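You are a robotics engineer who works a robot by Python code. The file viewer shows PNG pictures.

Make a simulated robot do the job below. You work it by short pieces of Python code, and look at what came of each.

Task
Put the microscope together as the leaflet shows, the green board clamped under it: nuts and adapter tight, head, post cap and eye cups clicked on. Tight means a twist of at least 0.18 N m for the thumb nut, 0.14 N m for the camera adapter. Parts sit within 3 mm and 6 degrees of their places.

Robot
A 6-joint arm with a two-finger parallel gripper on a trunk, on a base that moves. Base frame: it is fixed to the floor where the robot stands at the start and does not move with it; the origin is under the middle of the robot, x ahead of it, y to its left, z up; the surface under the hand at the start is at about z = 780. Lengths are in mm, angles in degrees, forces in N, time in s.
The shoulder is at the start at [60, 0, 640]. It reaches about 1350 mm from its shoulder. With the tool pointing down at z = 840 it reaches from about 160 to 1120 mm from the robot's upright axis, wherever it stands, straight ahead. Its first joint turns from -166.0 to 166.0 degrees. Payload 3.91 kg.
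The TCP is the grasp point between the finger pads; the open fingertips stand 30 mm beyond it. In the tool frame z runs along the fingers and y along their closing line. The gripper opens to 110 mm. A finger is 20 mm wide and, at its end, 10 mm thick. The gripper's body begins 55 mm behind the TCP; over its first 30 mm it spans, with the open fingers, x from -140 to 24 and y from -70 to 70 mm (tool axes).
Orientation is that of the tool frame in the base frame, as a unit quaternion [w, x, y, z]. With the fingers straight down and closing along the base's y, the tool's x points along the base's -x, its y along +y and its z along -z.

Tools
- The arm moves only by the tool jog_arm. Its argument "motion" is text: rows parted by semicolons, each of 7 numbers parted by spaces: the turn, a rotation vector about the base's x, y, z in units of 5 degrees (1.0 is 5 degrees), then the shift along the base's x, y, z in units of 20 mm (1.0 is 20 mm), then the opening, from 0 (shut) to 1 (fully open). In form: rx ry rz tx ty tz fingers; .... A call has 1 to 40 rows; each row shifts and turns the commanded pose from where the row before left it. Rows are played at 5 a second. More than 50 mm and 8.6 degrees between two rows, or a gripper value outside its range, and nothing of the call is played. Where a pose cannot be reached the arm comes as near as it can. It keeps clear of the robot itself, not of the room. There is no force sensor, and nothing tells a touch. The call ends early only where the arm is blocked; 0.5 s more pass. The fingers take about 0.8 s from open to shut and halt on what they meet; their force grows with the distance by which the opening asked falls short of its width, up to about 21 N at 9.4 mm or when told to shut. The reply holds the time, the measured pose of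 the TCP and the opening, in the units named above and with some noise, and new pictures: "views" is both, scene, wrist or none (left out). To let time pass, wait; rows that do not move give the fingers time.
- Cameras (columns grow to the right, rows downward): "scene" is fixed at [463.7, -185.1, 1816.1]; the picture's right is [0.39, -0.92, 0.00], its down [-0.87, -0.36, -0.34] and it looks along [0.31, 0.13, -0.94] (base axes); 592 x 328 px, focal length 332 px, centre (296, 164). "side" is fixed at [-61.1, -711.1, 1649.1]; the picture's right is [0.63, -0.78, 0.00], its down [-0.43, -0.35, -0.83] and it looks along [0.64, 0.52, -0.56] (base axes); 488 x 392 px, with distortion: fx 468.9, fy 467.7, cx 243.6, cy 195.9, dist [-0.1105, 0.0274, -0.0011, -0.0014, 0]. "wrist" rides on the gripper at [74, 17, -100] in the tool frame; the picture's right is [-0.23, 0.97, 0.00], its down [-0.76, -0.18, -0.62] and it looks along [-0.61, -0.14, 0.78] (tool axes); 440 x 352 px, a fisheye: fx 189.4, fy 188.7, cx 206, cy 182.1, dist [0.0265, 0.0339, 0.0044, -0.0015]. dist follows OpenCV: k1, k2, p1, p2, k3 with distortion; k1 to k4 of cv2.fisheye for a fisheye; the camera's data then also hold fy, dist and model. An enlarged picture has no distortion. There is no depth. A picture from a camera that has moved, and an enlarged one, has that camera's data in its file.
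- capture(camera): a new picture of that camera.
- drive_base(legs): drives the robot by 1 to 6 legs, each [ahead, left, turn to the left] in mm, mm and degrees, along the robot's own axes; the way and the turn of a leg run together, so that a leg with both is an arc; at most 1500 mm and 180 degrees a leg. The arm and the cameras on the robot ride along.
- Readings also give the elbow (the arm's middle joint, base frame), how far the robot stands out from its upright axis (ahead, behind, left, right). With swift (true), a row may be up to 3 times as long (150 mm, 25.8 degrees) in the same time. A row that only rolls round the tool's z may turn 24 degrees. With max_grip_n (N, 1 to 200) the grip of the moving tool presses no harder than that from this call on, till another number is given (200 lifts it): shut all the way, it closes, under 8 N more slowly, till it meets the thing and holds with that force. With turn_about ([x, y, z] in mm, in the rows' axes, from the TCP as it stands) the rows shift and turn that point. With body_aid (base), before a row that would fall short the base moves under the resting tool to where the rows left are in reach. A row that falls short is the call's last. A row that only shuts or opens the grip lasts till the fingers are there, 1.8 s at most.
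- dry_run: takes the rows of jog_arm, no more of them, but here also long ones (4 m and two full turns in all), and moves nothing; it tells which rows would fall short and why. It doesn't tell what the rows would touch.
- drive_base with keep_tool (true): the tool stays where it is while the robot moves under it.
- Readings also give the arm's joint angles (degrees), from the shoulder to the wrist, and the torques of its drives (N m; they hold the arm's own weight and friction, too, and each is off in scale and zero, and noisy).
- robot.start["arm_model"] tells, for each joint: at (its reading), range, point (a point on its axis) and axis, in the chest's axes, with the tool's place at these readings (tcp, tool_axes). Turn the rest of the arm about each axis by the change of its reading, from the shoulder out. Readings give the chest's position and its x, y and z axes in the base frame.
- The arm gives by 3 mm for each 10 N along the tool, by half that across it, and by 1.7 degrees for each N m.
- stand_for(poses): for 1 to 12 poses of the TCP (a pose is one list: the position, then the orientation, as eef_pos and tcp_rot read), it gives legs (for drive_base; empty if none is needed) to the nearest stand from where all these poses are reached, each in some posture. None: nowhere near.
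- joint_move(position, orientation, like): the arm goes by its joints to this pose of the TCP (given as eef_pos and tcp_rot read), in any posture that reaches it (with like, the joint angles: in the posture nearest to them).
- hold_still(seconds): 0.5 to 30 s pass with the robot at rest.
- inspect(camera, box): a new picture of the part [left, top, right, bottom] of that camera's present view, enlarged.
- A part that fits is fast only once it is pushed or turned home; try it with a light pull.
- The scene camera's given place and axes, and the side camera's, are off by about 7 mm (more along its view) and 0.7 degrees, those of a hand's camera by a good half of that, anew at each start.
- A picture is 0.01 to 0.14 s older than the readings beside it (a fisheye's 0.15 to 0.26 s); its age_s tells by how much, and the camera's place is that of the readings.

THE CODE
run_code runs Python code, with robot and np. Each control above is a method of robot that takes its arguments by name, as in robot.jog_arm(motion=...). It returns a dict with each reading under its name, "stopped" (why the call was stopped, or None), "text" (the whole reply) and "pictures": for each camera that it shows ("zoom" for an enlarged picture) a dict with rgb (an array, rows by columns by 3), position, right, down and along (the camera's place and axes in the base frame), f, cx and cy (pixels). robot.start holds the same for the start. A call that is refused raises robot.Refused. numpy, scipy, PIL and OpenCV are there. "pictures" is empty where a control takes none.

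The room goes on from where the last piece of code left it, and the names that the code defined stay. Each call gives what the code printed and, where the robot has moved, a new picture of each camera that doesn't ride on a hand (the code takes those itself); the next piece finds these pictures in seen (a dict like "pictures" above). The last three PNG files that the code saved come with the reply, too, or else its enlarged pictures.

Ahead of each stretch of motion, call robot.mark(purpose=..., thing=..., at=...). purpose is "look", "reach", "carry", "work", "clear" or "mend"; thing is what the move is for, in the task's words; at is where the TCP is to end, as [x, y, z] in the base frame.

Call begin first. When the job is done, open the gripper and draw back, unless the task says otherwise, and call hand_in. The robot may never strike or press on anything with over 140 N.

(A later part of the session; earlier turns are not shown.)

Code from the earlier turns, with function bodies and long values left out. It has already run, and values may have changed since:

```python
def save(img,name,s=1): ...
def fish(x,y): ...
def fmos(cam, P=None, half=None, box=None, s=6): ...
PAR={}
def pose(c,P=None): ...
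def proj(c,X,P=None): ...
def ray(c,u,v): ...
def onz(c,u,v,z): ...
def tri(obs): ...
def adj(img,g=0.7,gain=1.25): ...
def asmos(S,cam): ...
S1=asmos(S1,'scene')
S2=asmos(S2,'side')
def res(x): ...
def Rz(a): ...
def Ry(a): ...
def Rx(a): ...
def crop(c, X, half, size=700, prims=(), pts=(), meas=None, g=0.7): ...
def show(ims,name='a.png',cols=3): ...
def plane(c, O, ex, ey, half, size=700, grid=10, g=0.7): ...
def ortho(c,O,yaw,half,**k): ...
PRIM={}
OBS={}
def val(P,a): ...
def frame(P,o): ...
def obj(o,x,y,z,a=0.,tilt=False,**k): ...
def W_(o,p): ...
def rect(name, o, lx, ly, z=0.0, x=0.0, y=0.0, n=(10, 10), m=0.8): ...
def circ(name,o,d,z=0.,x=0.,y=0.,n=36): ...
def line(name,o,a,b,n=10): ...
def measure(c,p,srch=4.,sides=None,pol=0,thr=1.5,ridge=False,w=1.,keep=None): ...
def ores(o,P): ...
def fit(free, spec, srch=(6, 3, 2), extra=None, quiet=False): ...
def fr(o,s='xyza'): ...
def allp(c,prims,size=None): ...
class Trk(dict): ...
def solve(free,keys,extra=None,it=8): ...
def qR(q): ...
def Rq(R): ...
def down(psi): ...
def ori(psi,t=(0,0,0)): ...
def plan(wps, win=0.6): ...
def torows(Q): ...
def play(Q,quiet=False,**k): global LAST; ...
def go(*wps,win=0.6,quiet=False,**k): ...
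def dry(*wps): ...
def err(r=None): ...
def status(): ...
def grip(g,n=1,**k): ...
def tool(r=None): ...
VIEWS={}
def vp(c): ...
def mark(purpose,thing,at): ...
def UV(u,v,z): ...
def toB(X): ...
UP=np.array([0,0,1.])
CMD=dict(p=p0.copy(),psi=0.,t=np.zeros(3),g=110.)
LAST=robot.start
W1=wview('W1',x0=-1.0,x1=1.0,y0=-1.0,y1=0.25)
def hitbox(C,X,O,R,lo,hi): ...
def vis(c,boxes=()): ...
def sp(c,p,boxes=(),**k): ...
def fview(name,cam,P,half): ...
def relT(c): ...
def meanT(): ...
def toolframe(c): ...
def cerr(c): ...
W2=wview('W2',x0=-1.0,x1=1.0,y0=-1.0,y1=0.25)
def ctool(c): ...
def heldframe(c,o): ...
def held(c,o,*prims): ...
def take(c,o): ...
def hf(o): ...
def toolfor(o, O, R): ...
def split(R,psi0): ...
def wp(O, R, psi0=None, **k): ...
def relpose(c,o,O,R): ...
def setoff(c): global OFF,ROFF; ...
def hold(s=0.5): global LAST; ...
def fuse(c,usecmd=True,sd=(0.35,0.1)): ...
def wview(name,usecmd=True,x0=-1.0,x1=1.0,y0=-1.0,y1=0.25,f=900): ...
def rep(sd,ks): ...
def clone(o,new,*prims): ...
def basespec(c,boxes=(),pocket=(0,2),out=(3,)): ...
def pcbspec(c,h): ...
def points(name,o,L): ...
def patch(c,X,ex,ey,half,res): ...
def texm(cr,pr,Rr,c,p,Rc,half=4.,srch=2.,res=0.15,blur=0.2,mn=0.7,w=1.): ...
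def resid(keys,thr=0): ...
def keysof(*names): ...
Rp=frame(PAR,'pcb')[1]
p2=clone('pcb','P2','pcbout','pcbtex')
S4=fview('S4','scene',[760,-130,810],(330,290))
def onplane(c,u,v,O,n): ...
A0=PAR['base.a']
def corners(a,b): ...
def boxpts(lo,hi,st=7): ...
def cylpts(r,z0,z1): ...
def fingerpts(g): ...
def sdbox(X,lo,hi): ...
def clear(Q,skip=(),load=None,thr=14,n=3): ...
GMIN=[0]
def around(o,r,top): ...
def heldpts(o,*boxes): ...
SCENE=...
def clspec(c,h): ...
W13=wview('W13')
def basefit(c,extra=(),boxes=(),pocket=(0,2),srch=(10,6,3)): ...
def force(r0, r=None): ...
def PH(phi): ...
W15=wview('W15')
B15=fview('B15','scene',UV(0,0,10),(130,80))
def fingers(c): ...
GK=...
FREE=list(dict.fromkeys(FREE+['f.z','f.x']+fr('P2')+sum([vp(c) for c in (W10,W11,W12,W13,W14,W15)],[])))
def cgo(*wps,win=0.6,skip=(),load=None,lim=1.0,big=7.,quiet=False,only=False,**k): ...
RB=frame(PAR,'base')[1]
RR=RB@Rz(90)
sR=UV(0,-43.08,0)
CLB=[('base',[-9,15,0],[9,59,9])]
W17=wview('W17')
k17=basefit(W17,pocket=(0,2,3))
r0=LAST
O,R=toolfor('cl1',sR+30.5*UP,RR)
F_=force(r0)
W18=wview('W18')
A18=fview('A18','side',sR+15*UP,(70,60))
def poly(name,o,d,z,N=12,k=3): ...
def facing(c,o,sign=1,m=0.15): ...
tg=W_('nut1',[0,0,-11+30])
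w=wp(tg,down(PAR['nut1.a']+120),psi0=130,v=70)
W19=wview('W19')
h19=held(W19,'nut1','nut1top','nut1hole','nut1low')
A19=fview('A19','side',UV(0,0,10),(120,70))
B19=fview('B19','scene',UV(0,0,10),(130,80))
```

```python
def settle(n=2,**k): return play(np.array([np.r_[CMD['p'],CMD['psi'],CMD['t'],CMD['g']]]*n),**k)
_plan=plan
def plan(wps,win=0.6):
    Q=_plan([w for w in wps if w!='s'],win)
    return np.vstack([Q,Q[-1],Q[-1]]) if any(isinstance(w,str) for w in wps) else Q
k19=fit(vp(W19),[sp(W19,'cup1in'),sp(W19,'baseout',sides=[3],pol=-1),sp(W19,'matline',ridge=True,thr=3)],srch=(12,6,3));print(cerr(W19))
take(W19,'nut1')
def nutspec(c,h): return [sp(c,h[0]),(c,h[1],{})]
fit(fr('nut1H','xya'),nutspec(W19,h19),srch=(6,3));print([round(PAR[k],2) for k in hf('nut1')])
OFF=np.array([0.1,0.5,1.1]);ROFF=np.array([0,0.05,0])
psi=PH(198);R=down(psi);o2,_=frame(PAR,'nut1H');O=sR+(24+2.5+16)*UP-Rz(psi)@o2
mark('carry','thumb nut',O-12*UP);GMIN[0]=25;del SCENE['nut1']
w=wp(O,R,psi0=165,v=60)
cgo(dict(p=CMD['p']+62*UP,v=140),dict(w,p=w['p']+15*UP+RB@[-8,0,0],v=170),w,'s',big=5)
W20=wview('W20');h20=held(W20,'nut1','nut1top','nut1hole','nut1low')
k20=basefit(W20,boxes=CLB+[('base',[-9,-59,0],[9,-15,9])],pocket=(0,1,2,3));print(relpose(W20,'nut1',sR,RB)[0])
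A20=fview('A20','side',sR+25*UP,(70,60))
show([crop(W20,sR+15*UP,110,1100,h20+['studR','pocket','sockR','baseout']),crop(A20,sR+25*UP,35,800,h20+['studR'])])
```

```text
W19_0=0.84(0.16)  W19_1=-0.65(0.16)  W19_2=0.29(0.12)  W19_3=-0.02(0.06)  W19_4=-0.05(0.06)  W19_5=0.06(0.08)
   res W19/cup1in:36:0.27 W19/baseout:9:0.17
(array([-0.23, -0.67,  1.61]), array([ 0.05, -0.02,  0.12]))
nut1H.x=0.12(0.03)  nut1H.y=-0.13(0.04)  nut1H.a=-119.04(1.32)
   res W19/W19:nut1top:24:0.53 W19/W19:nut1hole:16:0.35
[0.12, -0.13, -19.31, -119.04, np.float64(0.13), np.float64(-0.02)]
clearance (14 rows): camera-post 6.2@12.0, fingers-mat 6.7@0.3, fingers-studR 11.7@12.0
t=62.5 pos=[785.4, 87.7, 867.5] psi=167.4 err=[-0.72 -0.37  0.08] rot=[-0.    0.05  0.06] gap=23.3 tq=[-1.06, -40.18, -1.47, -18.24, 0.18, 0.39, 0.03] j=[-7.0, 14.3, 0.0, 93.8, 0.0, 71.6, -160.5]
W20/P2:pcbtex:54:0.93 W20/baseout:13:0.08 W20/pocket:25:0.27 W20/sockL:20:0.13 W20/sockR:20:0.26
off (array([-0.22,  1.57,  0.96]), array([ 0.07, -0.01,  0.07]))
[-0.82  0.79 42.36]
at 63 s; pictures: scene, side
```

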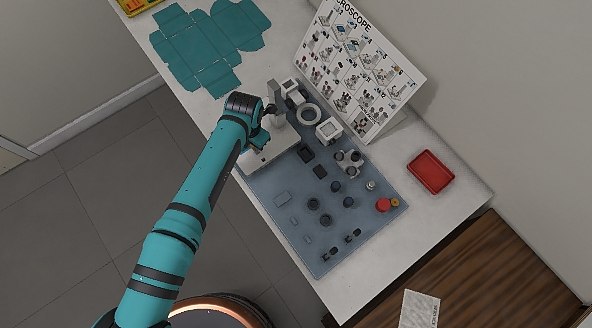

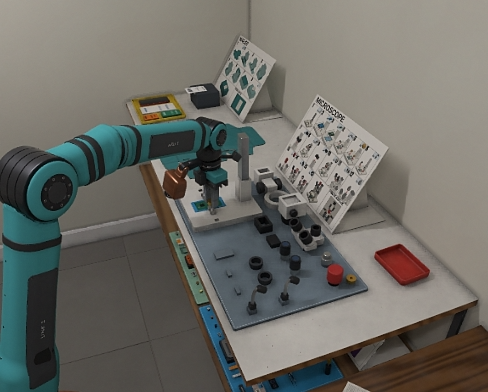

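View /workdir/runs/start0/a.png

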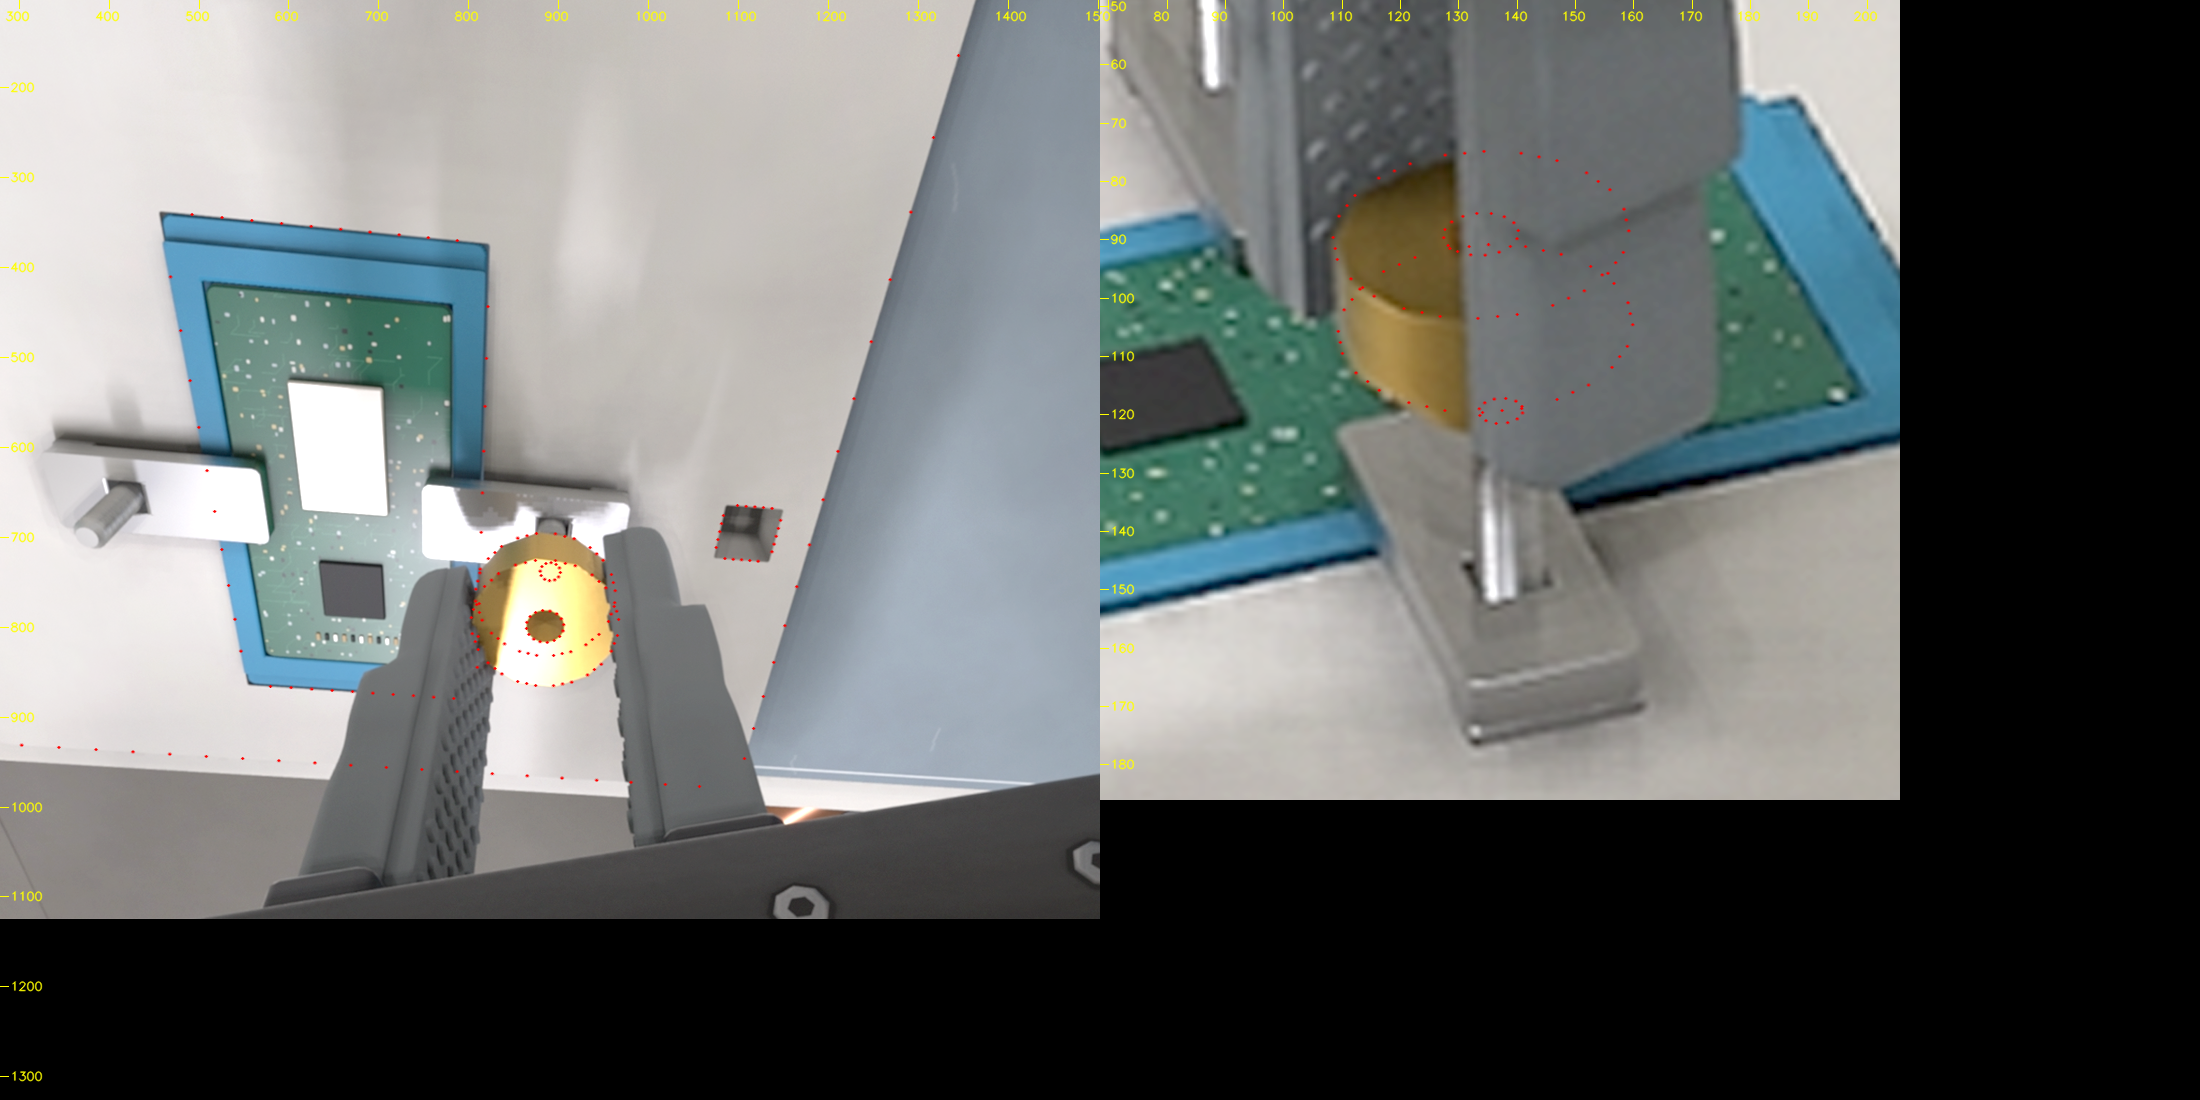

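```python
k20+=[measure(W20,'studL',srch=4,thr=.7)]
kb=[texm(W2,'pcbtex',Rp,B19,p2[1],frame(PAR,'P2')[1],blur=.4)]
GK|=set(k19)|set(k20)|set(k17)|set(kb)
FREE=list(dict.fromkeys(FREE+vp(W17)+vp(W19)+vp(W20)))
sd=solve(FREE,GK,it=10);rep(sd,['wrist','base','f.','P2']);resid(GK,0.4)
for c in (W13,W15,W17,W19,W20): print(c['name'],*cerr(c),np.array([PAR[k] for k in vp(c)]))
RB=frame(PAR,'base')[1];sL=UV(0,PAR['base.tv'],0);sR=UV(0,-PAR['base.tv'],0)
fit(fr('nut1H','xyz'),nutspec(W20,h20)+[(A20,h20[0],dict(keep=vis(A20))),(A20,h20[2],dict(keep=lambda X:vis(A20)(X)&facing(A20,heldframe(W20,'nut1'))(X)))],srch=(3,2))
print(relpose(W20,'nut1',sR,RB)[0],toB(W_('P2',[0,0,0])))
```

```text
wrist0=1.78(0.10)  wrist1=1.07(0.44)  wrist2=-0.29(0.54)  wrist3=0.12(0.03)  wrist4=0.36(0.03)  wrist5=0.16(0.02)  base.x=807.77(0.13)  base.y=125.48(0.15)  base.z=806.98(0.69)  base.a=-30.60(0.04)  base.pl=100.37(0.04)  base.pw=56.62(0.06)  base.sv=86.03(0.04)  base.ss=12.47(0.01)  base.ptz=219.70(0.15)  base.ptx=117.09(0.15)  base.pa=23.75(0.11)  base.pb=36.24(0.14)  f.d=0.56(0.08)  f.w0=19.24(0.08)  f.w1=19.31(0.09)  base.l=220.15(0.15)  base.w=200.14(0.09)  base.ox=35.04(0.07)  base.tv=43.02(0.03)  base.tz=23.84(0.05)  base.td=3.86(0.02)  f.z=30.04(0.66)  f.x=-0.10(0.17)  P2.x=807.49(0.13)  P2.y=125.80(0.14)  P2.z=808.06(0.69)  P2.a=-30.49(0.04)
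A3/W3:trayin:20:0.50 B19/P2:pcbtex:74:0.42 S6/posttop:28:0.42 W0/nut1hole:16:0.53 W0/trayin:40:0.49 W20/studL:12:0.47 W3/pockends:5:0.43 W7/W7fPtip:8:0.63 W7/pcbout:10:1.51
W13 [0.36 1.31 1.  ] [-0.08  0.02 -0.13] [ 0.2   0.3  -0.59  0.01 -0.05 -0.01]
W15 [-0.03 -1.11  1.67] [-0.22  0.04  0.03] [ 0.03 -0.74 -0.01 -0.1  -0.05  0.05]
W17 [-0.01  0.34  0.9 ] [-0.    0.04  0.15] [ 0.65  0.23 -1.15 -0.12 -0.06  0.06]
W19 [-0.67 -0.56  1.76] [0.08 0.   0.12] [ 0.45 -0.58  0.39  0.   -0.02  0.06]
W20 [-0.71  1.37  1.  ] [0.08 0.03 0.04] [-0.11  0.84 -0.13  0.1   0.02 -0.02]
nut1H.x=-0.07(0.06)  nut1H.y=-0.07(0.04)  nut1H.z=-19.43(0.10)
   res W20/W20:nut1top:22:0.79 W20/W20:nut1hole:16:0.57 A20/W20:nut1top:16:0.52 A20/W20:nut1low:7:0.27
[-0.88  0.73 42.01] [-0.41  0.14  1.08]
at 63 s; pictures: none, as the robot has not moved
```

```python
r0=LAST
p1=CMD['p']+RB@[0.7,-0.55,0]
go(dict(p=p1-1*UP,T=0.3),dict(p=p1-6.5*UP,v=14),'s',win=0.2);print(force(r0))
FX=dict(boxes=CLB+[('base',[-9,-59,0],[9,-15,9])],pocket=(0,1,2,3))
W21=wview('W21');k21=basefit(W21,**FX);print(relpose(W21,'nut1',sR,RB)[0])
h21=held(W21,'nut1','nut1top','nut1hole','nut1low');A21=fview('A21','side',sR+25*UP,(70,60))
show([crop(W21,sR+30*UP,30,800,h21+['studR']),crop(A21,sR+25*UP,35,800,h21+['studR'])])
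```

```text
t=64.0 pos=[785.7, 88.1, 863.6] psi=167.4 err=[-0.75  0.86  2.68] rot=[ 0.01  0.16 -0.06] gap=23.3 tq=[-1.29, -39.48, -1.56, -18.18, 0.27, 0.02, -0.04] j=[-6.9, 14.6, 0.0, 94.0, 0.0, 71.3, -160.5]
[0.96 0.11]
W21/P2:pcbtex:52:0.26 W21/baseout:13:0.14 W21/pocket:25:0.14 W21/sockL:20:0.11 W21/sockR:20:0.21
off (array([-0.26,  1.27,  1.81]), array([0.02, 0.07, 0.01]))
[ 0.27  0.3  36.32]
at 64 s; pictures: scene, side, a.png
```

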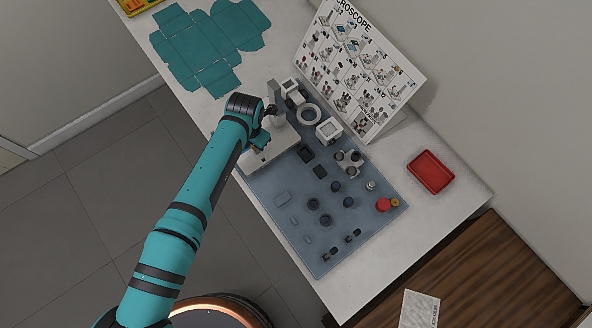

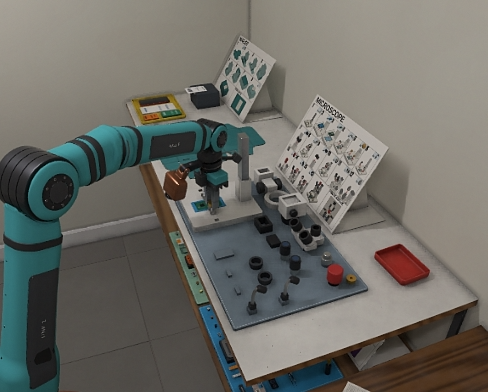

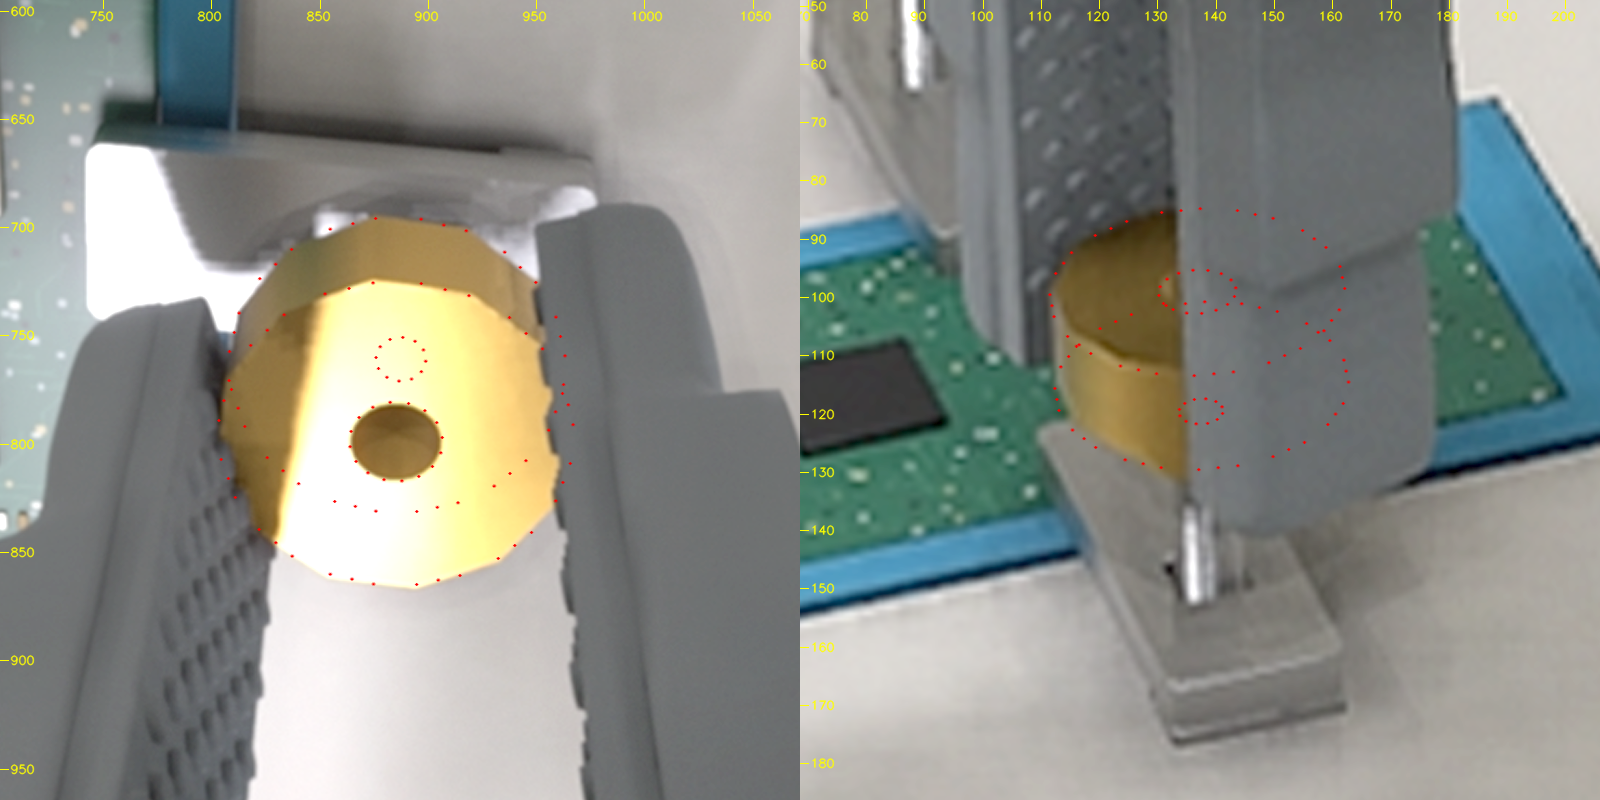

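```python
for i in range(4):
    go(dict(p=CMD['p']-3.3*UP,v=12),win=0.2,quiet=True);F_=force(r0);print(LAST['eef_pos'],err()[0],F_,LAST['joint torques'])
    if F_.mean()>4: break
settle(2);print(force(r0))
W22=wview('W22',usecmd=False);k22=basefit(W22,**FX);print(relpose(W22,'nut1',sR,RB)[0])
h22=held(W22,'nut1','nut1top','nut1hole','nut1low');A22=fview('A22','side',sR+25*UP,(70,60))
show([crop(W22,sR+25*UP,30,800,h22+['studR']),crop(A22,sR+20*UP,35,800,h22+['studR'])])
```

```text
[785.2, 89.2, 860.1] [-1.25  1.96  2.48] [-0.6   1.69] [-0.83, -40.62, -1.32, -17.33, 0.29, 0.26, -0.05]
[784.9, 88.1, 856.3] [-1.55  0.86  1.98] [-0.93  1.97] [-0.61, -40.86, -1.18, -17.18, 0.29, 0.2, -0.14]
[785.9, 88.3, 853.6] [-0.55  1.06  2.58] [1.19 0.04] [-1.12, -39.31, -1.28, -18.22, 0.17, -0.28, 0.01]
[785.9, 88.3, 853.6] [-0.55  1.06  5.88] [5.94 7.54] [-0.65, -35.84, -1.32, -14.21, 0.29, 0.2, -0.07]
t=67.8 pos=[785.9, 88.3, 853.6] psi=167.4 err=[-0.55  1.06  5.88] rot=[ 0.    0.05 -0.06] gap=23.3 tq=[-0.7, -34.67, -1.29, -14.02, 0.31, -0.02, -0.05] j=[-6.9, 14.8, 0.0, 94.9, 0.0, 70.1, -160.5]
[7.54 7.92]
W22/P2:pcbtex:50:0.21 W22/baseout:14:0.08 W22/pocket:25:0.22 W22/sockL:20:0.16 W22/sockR:20:0.18
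off (array([-0.87,  1.17,  4.96]), array([ 0.04, -0.02, -0.  ]))
[-0.19 -0.08 26.27]
at 68 s; pictures: scene, side, a.png
```

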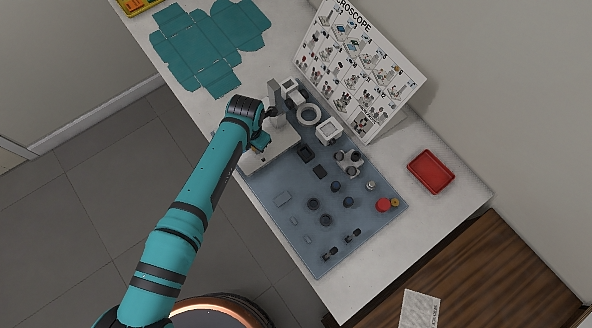

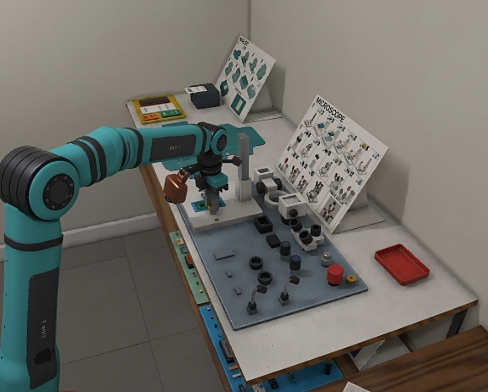

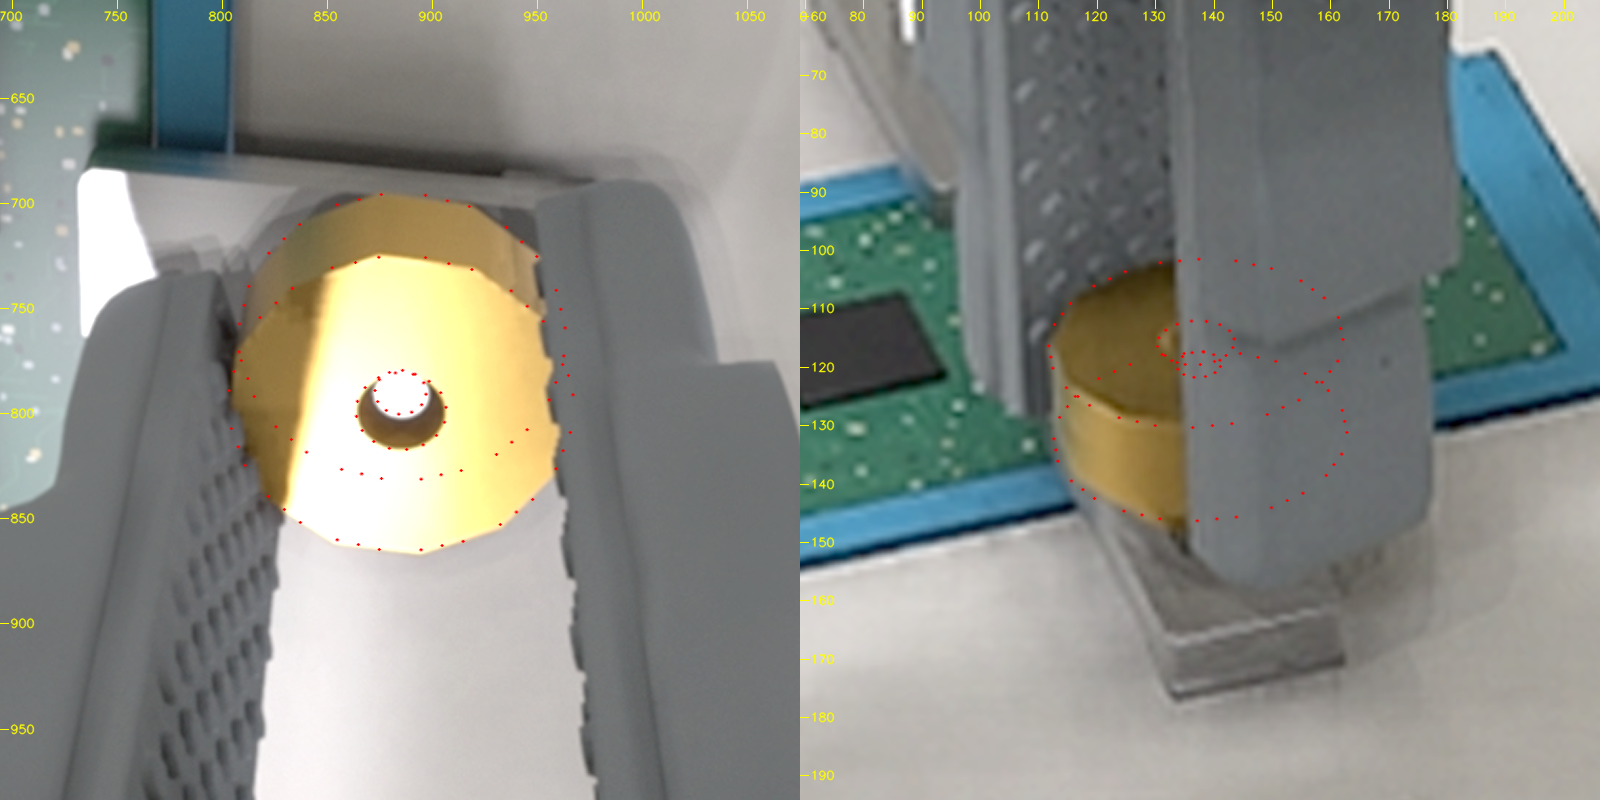

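```python
mark('work','thumb nut',CMD['p'])
go(dict(p=CMD['p']+[-0.4,0.5,0.6],psi=CMD['psi']-6,T=0.2),win=0.2,quiet=True,max_grip_n=13)
cgo(dict(psi=PH(62),w=70),'s',win=0.4,big=5,skip=['studR']);print(force(r0))
W23=wview('W23',usecmd=False);k23=basefit(W23,**FX);print(relpose(W23,'nut1',sR,RB))
h23=held(W23,'nut1','nut1top','nut1hole','nut1low');A23=fview('A23','side',sR+25*UP,(70,60))
show([crop(W23,sR+25*UP,30,800,h23+['studR']),crop(A23,sR+20*UP,35,800,h23+['studR'])])
```

```text
clearance (14 rows): fingers-clR 4.8@7.3, fingers-plate 12.8@8.3
t=71.5 pos=[785.8, 87.7, 852.1] psi=31.4 err=[-0.25 -0.04  3.78] rot=[-0.06  0.27  0.28] gap=23.7 tq=[-0.98, -37.61, -1.23, -15.16, 0.16, 0.06, -0.06] j=[-6.9, 14.9, 0.0, 94.7, 0.0, 70.4, -24.8]
[3.52 5.75]
W23/P2:pcbtex:48:0.84 W23/baseout:20:0.07 W23/pocket:21:0.51 W23/sockR:20:0.29
off (array([0.12, 1.04, 3.62]), array([-0.18,  0.38,  0.79]))
(array([ 0.04,  0.24, 25.53]), array([ -0.34,   0.15, -56.25]))
at 72 s; pictures: scene, side, a.png
```

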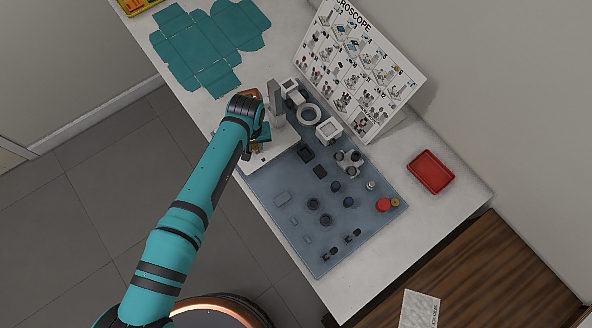

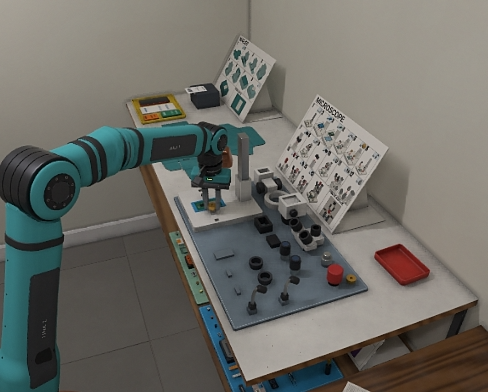

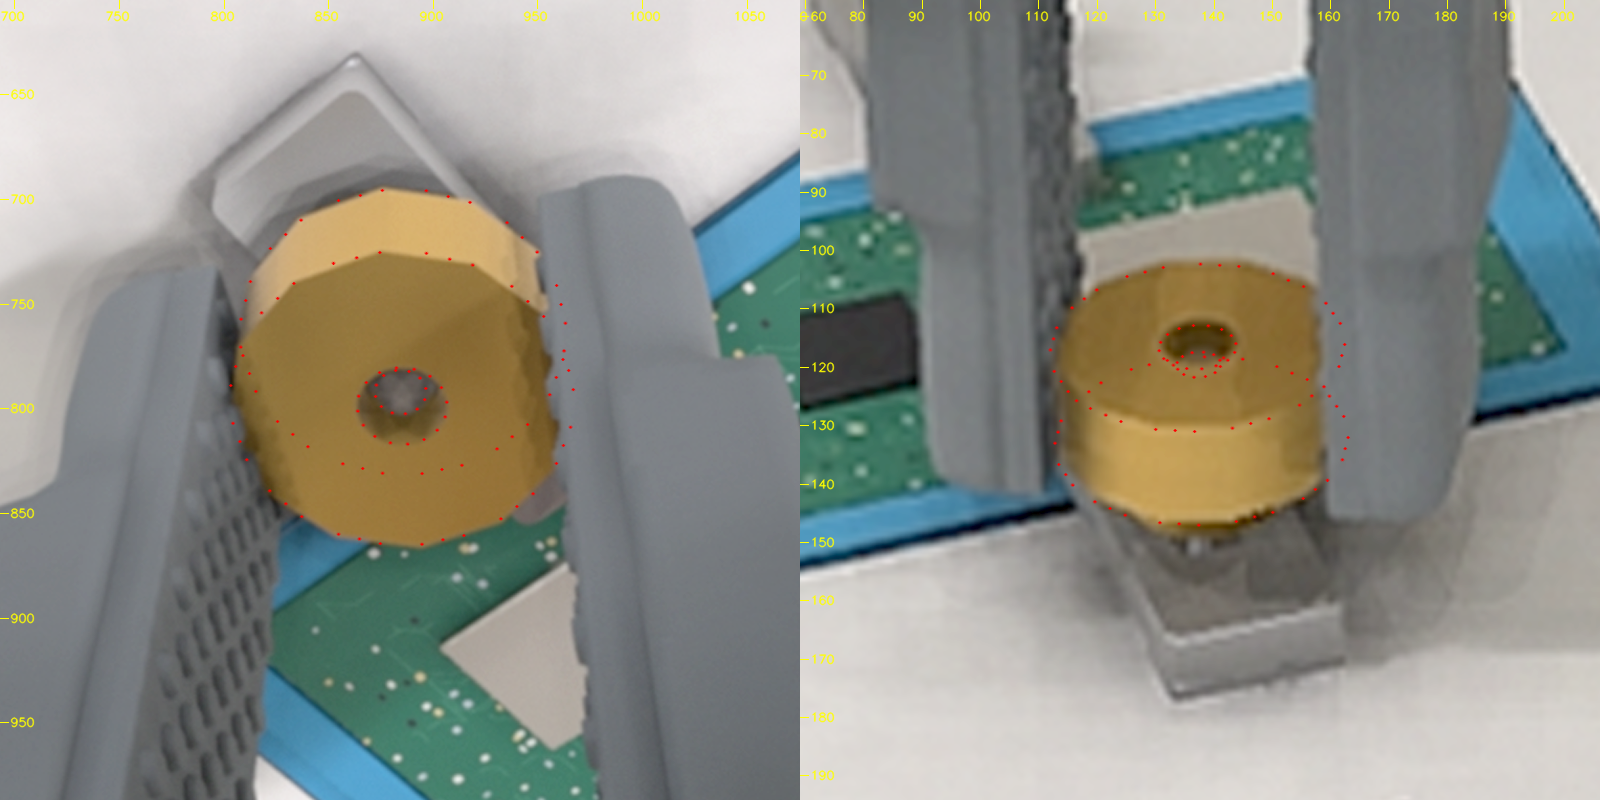

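```python
obj('CR',*(sR+6.5*UP),PAR['base.a']+90);cR=clone('cl1','CR','cl1out');obj('CL',*(sL+6.5*UP),PAR['base.a']-90);cL=clone('cl1','CL','cl1out')
fit(fr('CR'),[(W20,cR[0],dict(sides=[0,3])),(B19,cR[0],{}),(A21,cR[0],dict(sides=[2]))],srch=(6,3,2));print(toB(W_('CR',[0,0,0])),PAR['CR.a']-PAR['base.a'])
fit(fr('CL'),[(W20,cL[0],dict(sides=[0,1,3])),(B19,cL[0],{}),(B15,cL[0],{})],srch=(6,3,2));print(toB(W_('CL',[0,0,0])),PAR['CL.a']-PAR['base.a'])
cgo(dict(psi=PH(57)),dict(psi=PH(207)),only=True,skip=['studR'],win=0.2)
dry(dict(psi=PH(207)))
show([crop(W20,UV(0,0,6),65,900,cR+cL),crop(B19,UV(0,0,6),65,900,cR+cL)])
```

```text
CR.x=785.13(0.07)  CR.y=88.26(0.09)  CR.z=813.16(0.18)  CR.a=58.51(0.26)
   res W20/CR:cl1out:11:0.18 B19/CR:cl1out:24:0.33 A21/CR:cl1out:4:0.61
[ -0.54 -43.56   6.17] 89.10077140693187
CL.x=829.58(0.05)  CL.y=162.07(0.10)  CL.z=813.05(0.16)  CL.a=-120.49(0.22)
   res W20/CL:cl1out:19:0.23 B19/CL:cl1out:22:0.39 B15/CL:cl1out:23:0.32
[ 0.15 42.6   6.07] -89.89723925605668
clearance (21 rows): fingers-clR 4.8@18.0, camera-post 6.1@19.3, copper-post 11.7@1.0, fingers-plate 12.8@12.7
every row is in reach
at 72 s; pictures: scene, side, a.png
```

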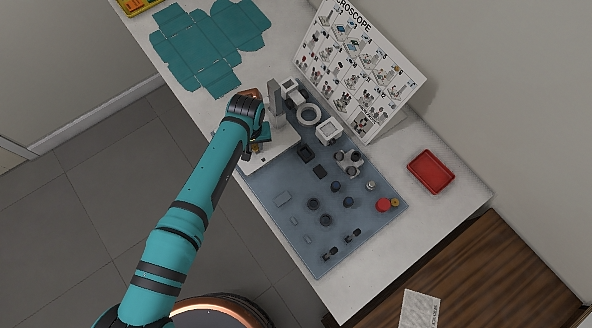

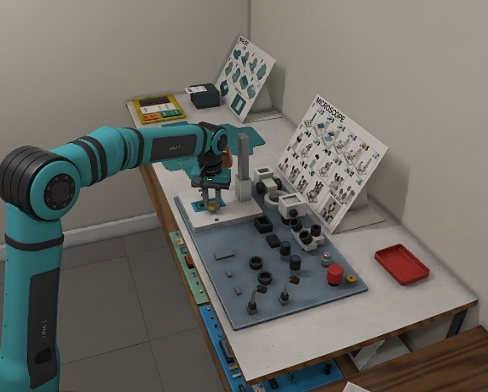

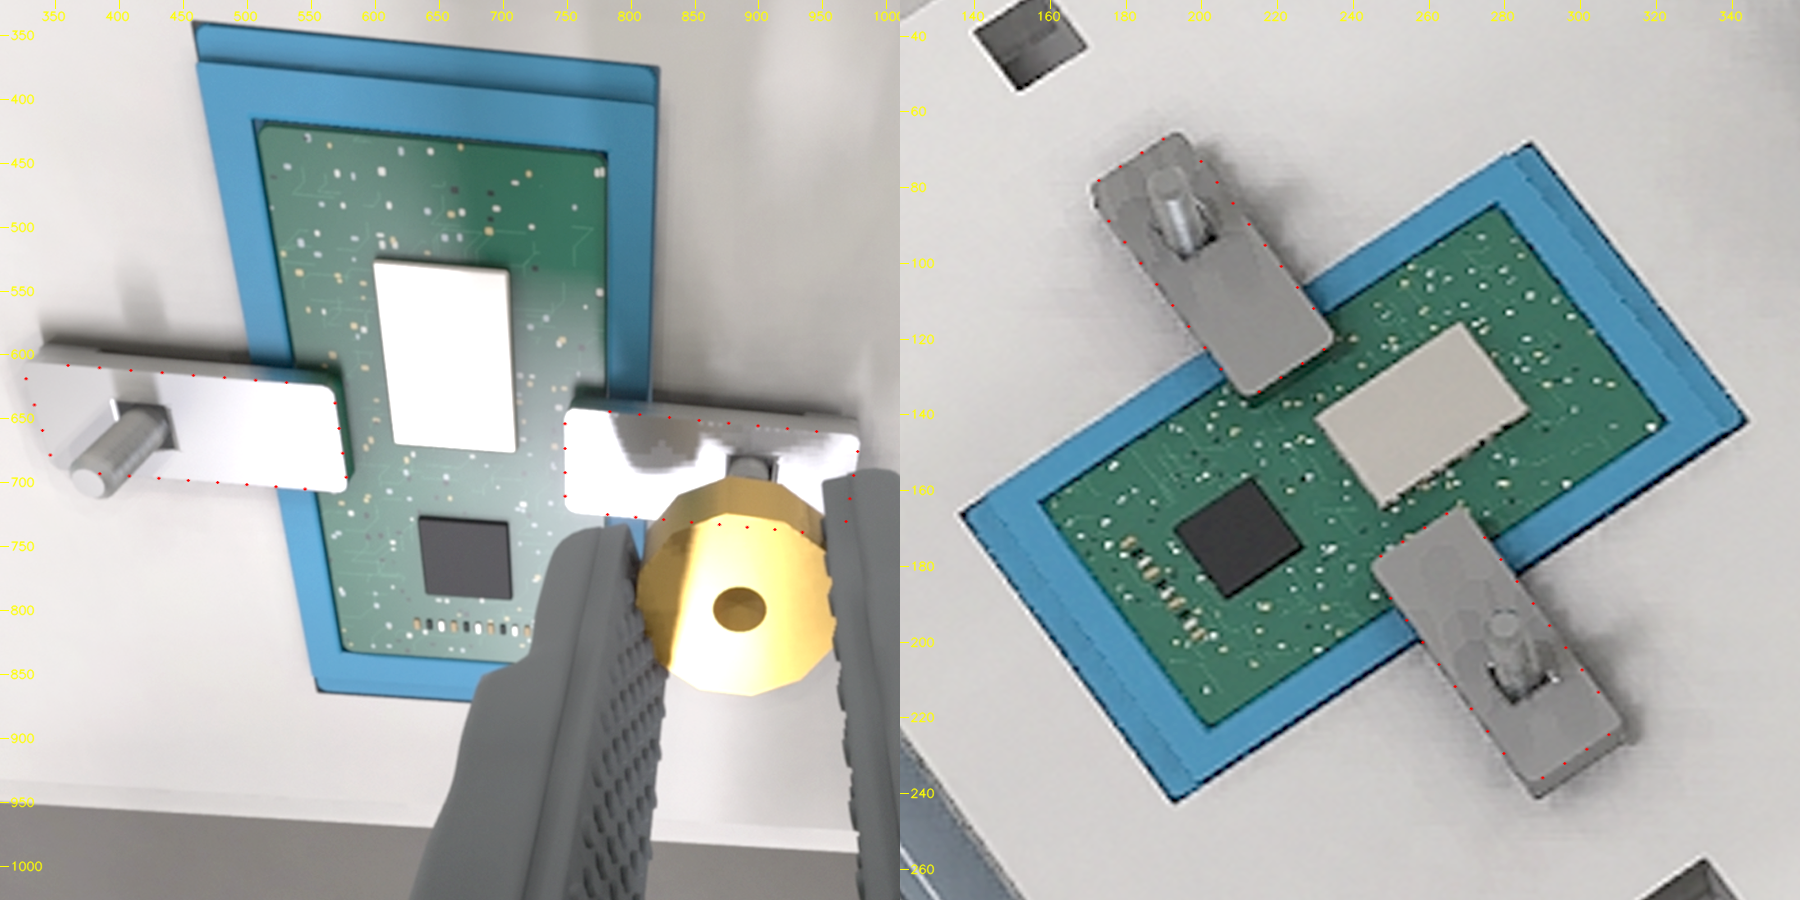

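```python
NZ=19.43  # nut top lies this far below the TCP
def stroke(axis,top,a0,a1,pitch=2.0,gopen=35,skip=(),nz=NZ,off=(-0.1,0.6,1.1),force_n=13,w=72):
    p=axis+(top+nz)*UP-np.array(off)
    Q=np.vstack([[np.r_[(CMD['p']+p)/2,CMD['psi'],CMD['t'],gopen]],[np.r_[p,CMD['psi'],CMD['t'],gopen]]]);play(Q,quiet=True)
    cgo(dict(psi=PH(a0),w=110),win=0.4,big=5,skip=skip,quiet=True)
    grip(0,max_grip_n=force_n,quiet=True);ra=LAST
    cgo(dict(p=p-(0.7+pitch*(a0-a1)/360)*UP,psi=PH(a1),w=w),'s',win=0.4,big=5,skip=skip);print('force',force(ra),'twist',LAST['joint torques'][6]-ra['joint torques'][6])
def nutcheck(name,o,axis,pic=True):
    c=wview(name,usecmd=False,x0=-0.9,x1=0.9,y0=-1.0,y1=0.2);basefit(c,**FX);h=held(c,o,o+'top',o+'hole',o+'low');a0=PAR[o+'H.a'];best=[]
    a=fview('A'+name,'side',axis+20*UP,(50,45))
    fit(fr(o+'H','xyz'),[(c,h[1],{}),sp(c,h[0]),(a,h[0],dict(keep=vis(a))),(a,h[1],dict(keep=vis(a)))],srch=(8,4,2),quiet=True)
    for da in (0,10,20):
        PAR[o+'H.a']=a0+da;k=fit([o+'H.a'],[sp(c,h[0])],srch=(4,2),quiet=True);best.append((np.mean(np.abs(ores(OBS[k[0]],PAR))),(PAR[o+'H.a']+15)%30-15))
    PAR[o+'H.a']=min(best)[1];d=relpose(c,o,axis,RB)[0];print('nut top',d,'in hand',[round(PAR[k],2) for k in fr(o+'H')])
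    if pic: show([crop(c,axis+20*UP,32,800,h[:2]),crop(a,axis+17*UP,35,800,h[:2])])
    return d[2]
go(dict(psi=PH(57),T=0.2),win=0.2,quiet=True)
stroke(sR,25.5,207,57,skip=['studR'])
top=nutcheck('W24','nut1',sR)
```

```text
clearance (9 rows): camera-post 6.6@8.0, fingers-clR 7.3@9.0, copper-post 10.5@0.3
clearance (15 rows): fingers-clR 5.8@13.0, camera-post 6.5@1.3, copper-post 7.4@13.0, fingers-plate 13.8@13.0
t=79.9 pos=[787.2, 88.3, 850.3] psi=26.4 err=[1.22 0.45 1.02] rot=[ 0.09  0.19 -0.28] gap=23.5 tq=[-3.37, -40.66, -1.07, -16.59, 0.95, 0.48, -0.08] j=[-7.0, 14.9, 0.0, 94.8, -0.1, 70.3, -19.1]
force [0.67 4.4 ] twist -0.020000000000000004
W24/P2:pcbtex:52:0.87 W24/baseout:20:0.08 W24/pocket:22:0.43 W24/sockR:20:0.23
off (array([0.37, 0.98, 1.61]), array([-0.17,  0.39,  0.24]))
nut top [-0.23 -0.05 25.95] in hand [-0.64, 0.03, -17.96, -5.06]
at 80 s; pictures: scene, side, a.png
```

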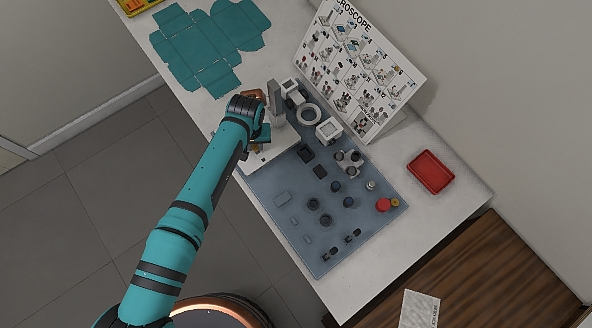

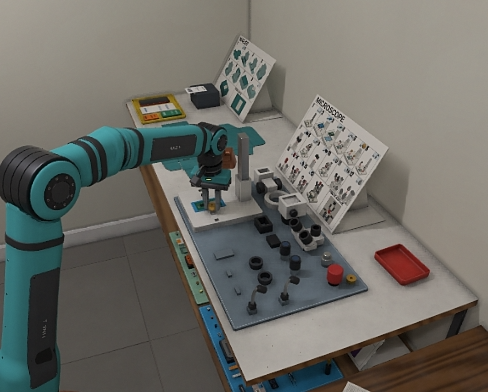

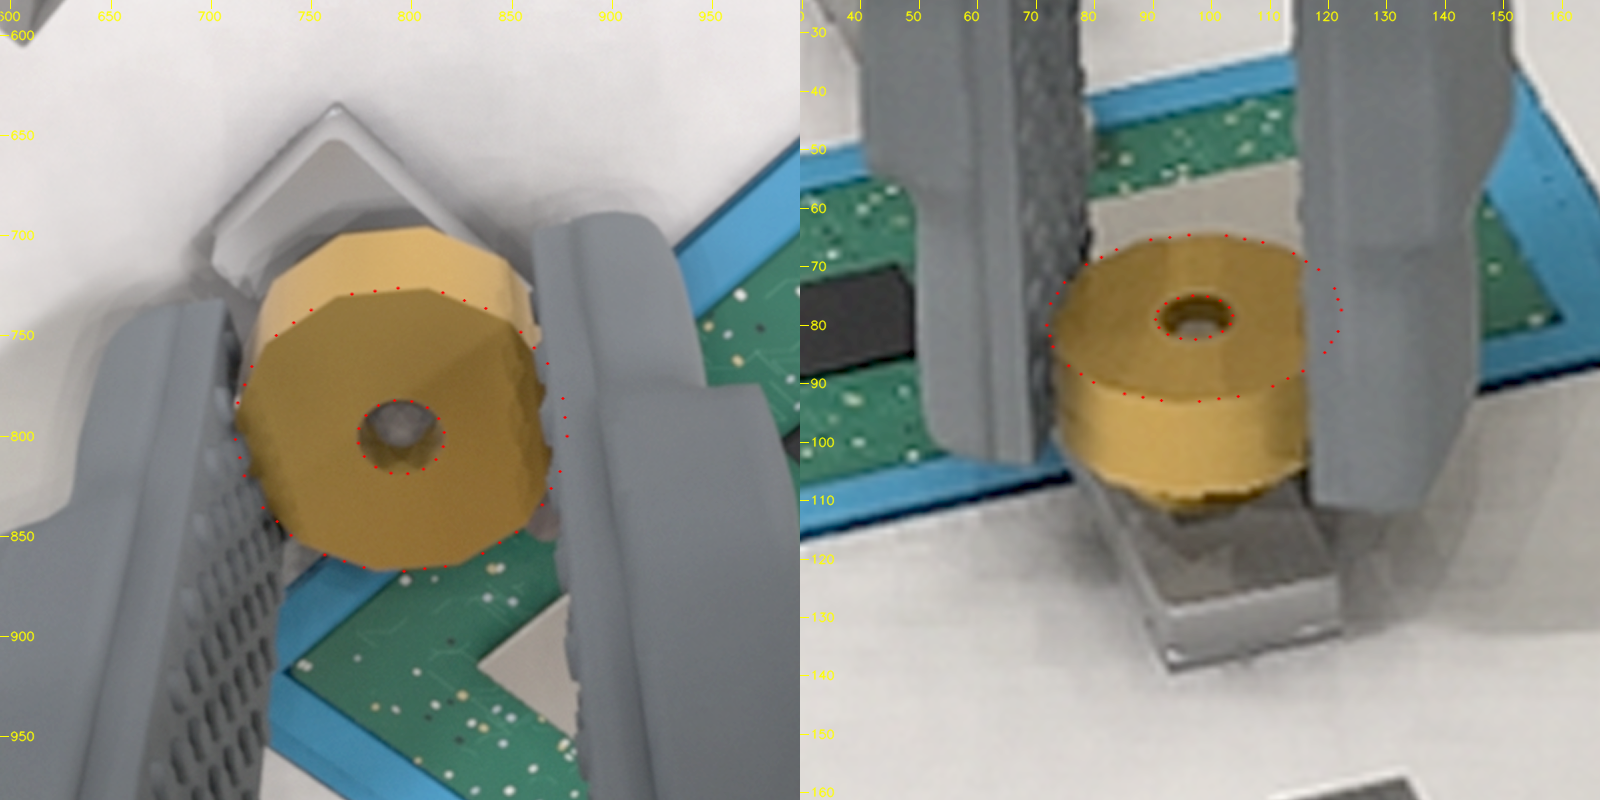

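```python
def nutz(a,axis,z0=25.5):
    obj('NN',*(axis+z0*UP));circ('NNtop','NN',25.75);circ('NNhole','NN','nut.h',n=16)
    fit(['NN.z'],[(a,'NNtop',dict(keep=vis(a))),(a,'NNhole',dict(keep=vis(a)))],srch=(3,2),quiet=True);return round(PAR['NN.z']-axis[2],2)
print([nutz(a,sR) for a in (A22,A23,VIEWS['AW24'])])
W24=VIEWS['W24'];print(ores(OBS[('W24','P2:pcbtex')],PAR).reshape(-1,2).round(1).tolist())
show([crop(a,sR+20*UP,22,640,pts=[sR+z*UP for z in (22,24,26)]) for a in (A22,A23,VIEWS['AW24'])]);save(allp(W24,['pocket','sockR','sockL','baseout']+p2+cR+cL),'b.png')
```

```text
[np.float64(26.6), np.float64(26.23), np.float64(25.9)]
[[3.1, -0.3], [3.2, -0.1], [3.0, -0.1], [3.1, 0.1], [2.3, -0.9], [2.3, -0.8], [2.7, -0.0], [2.6, 0.2], [2.4, 0.2], [2.3, 0.2], [1.1, -0.7], [1.2, -0.5], [1.3, -0.7], [0.8, -0.4], [0.8, -0.6], [0.8, -0.5], [0.9, 0.0], [2.5, -1.3], [2.3, -1.4], [2.7, -0.9], [1.0, -0.4], [1.0, -0.3], [1.0, -0.1], [0.9, -0.3], [0.9, -0.2], [0.9, -0.1]]
at 80 s; pictures: a.png, b.png
```

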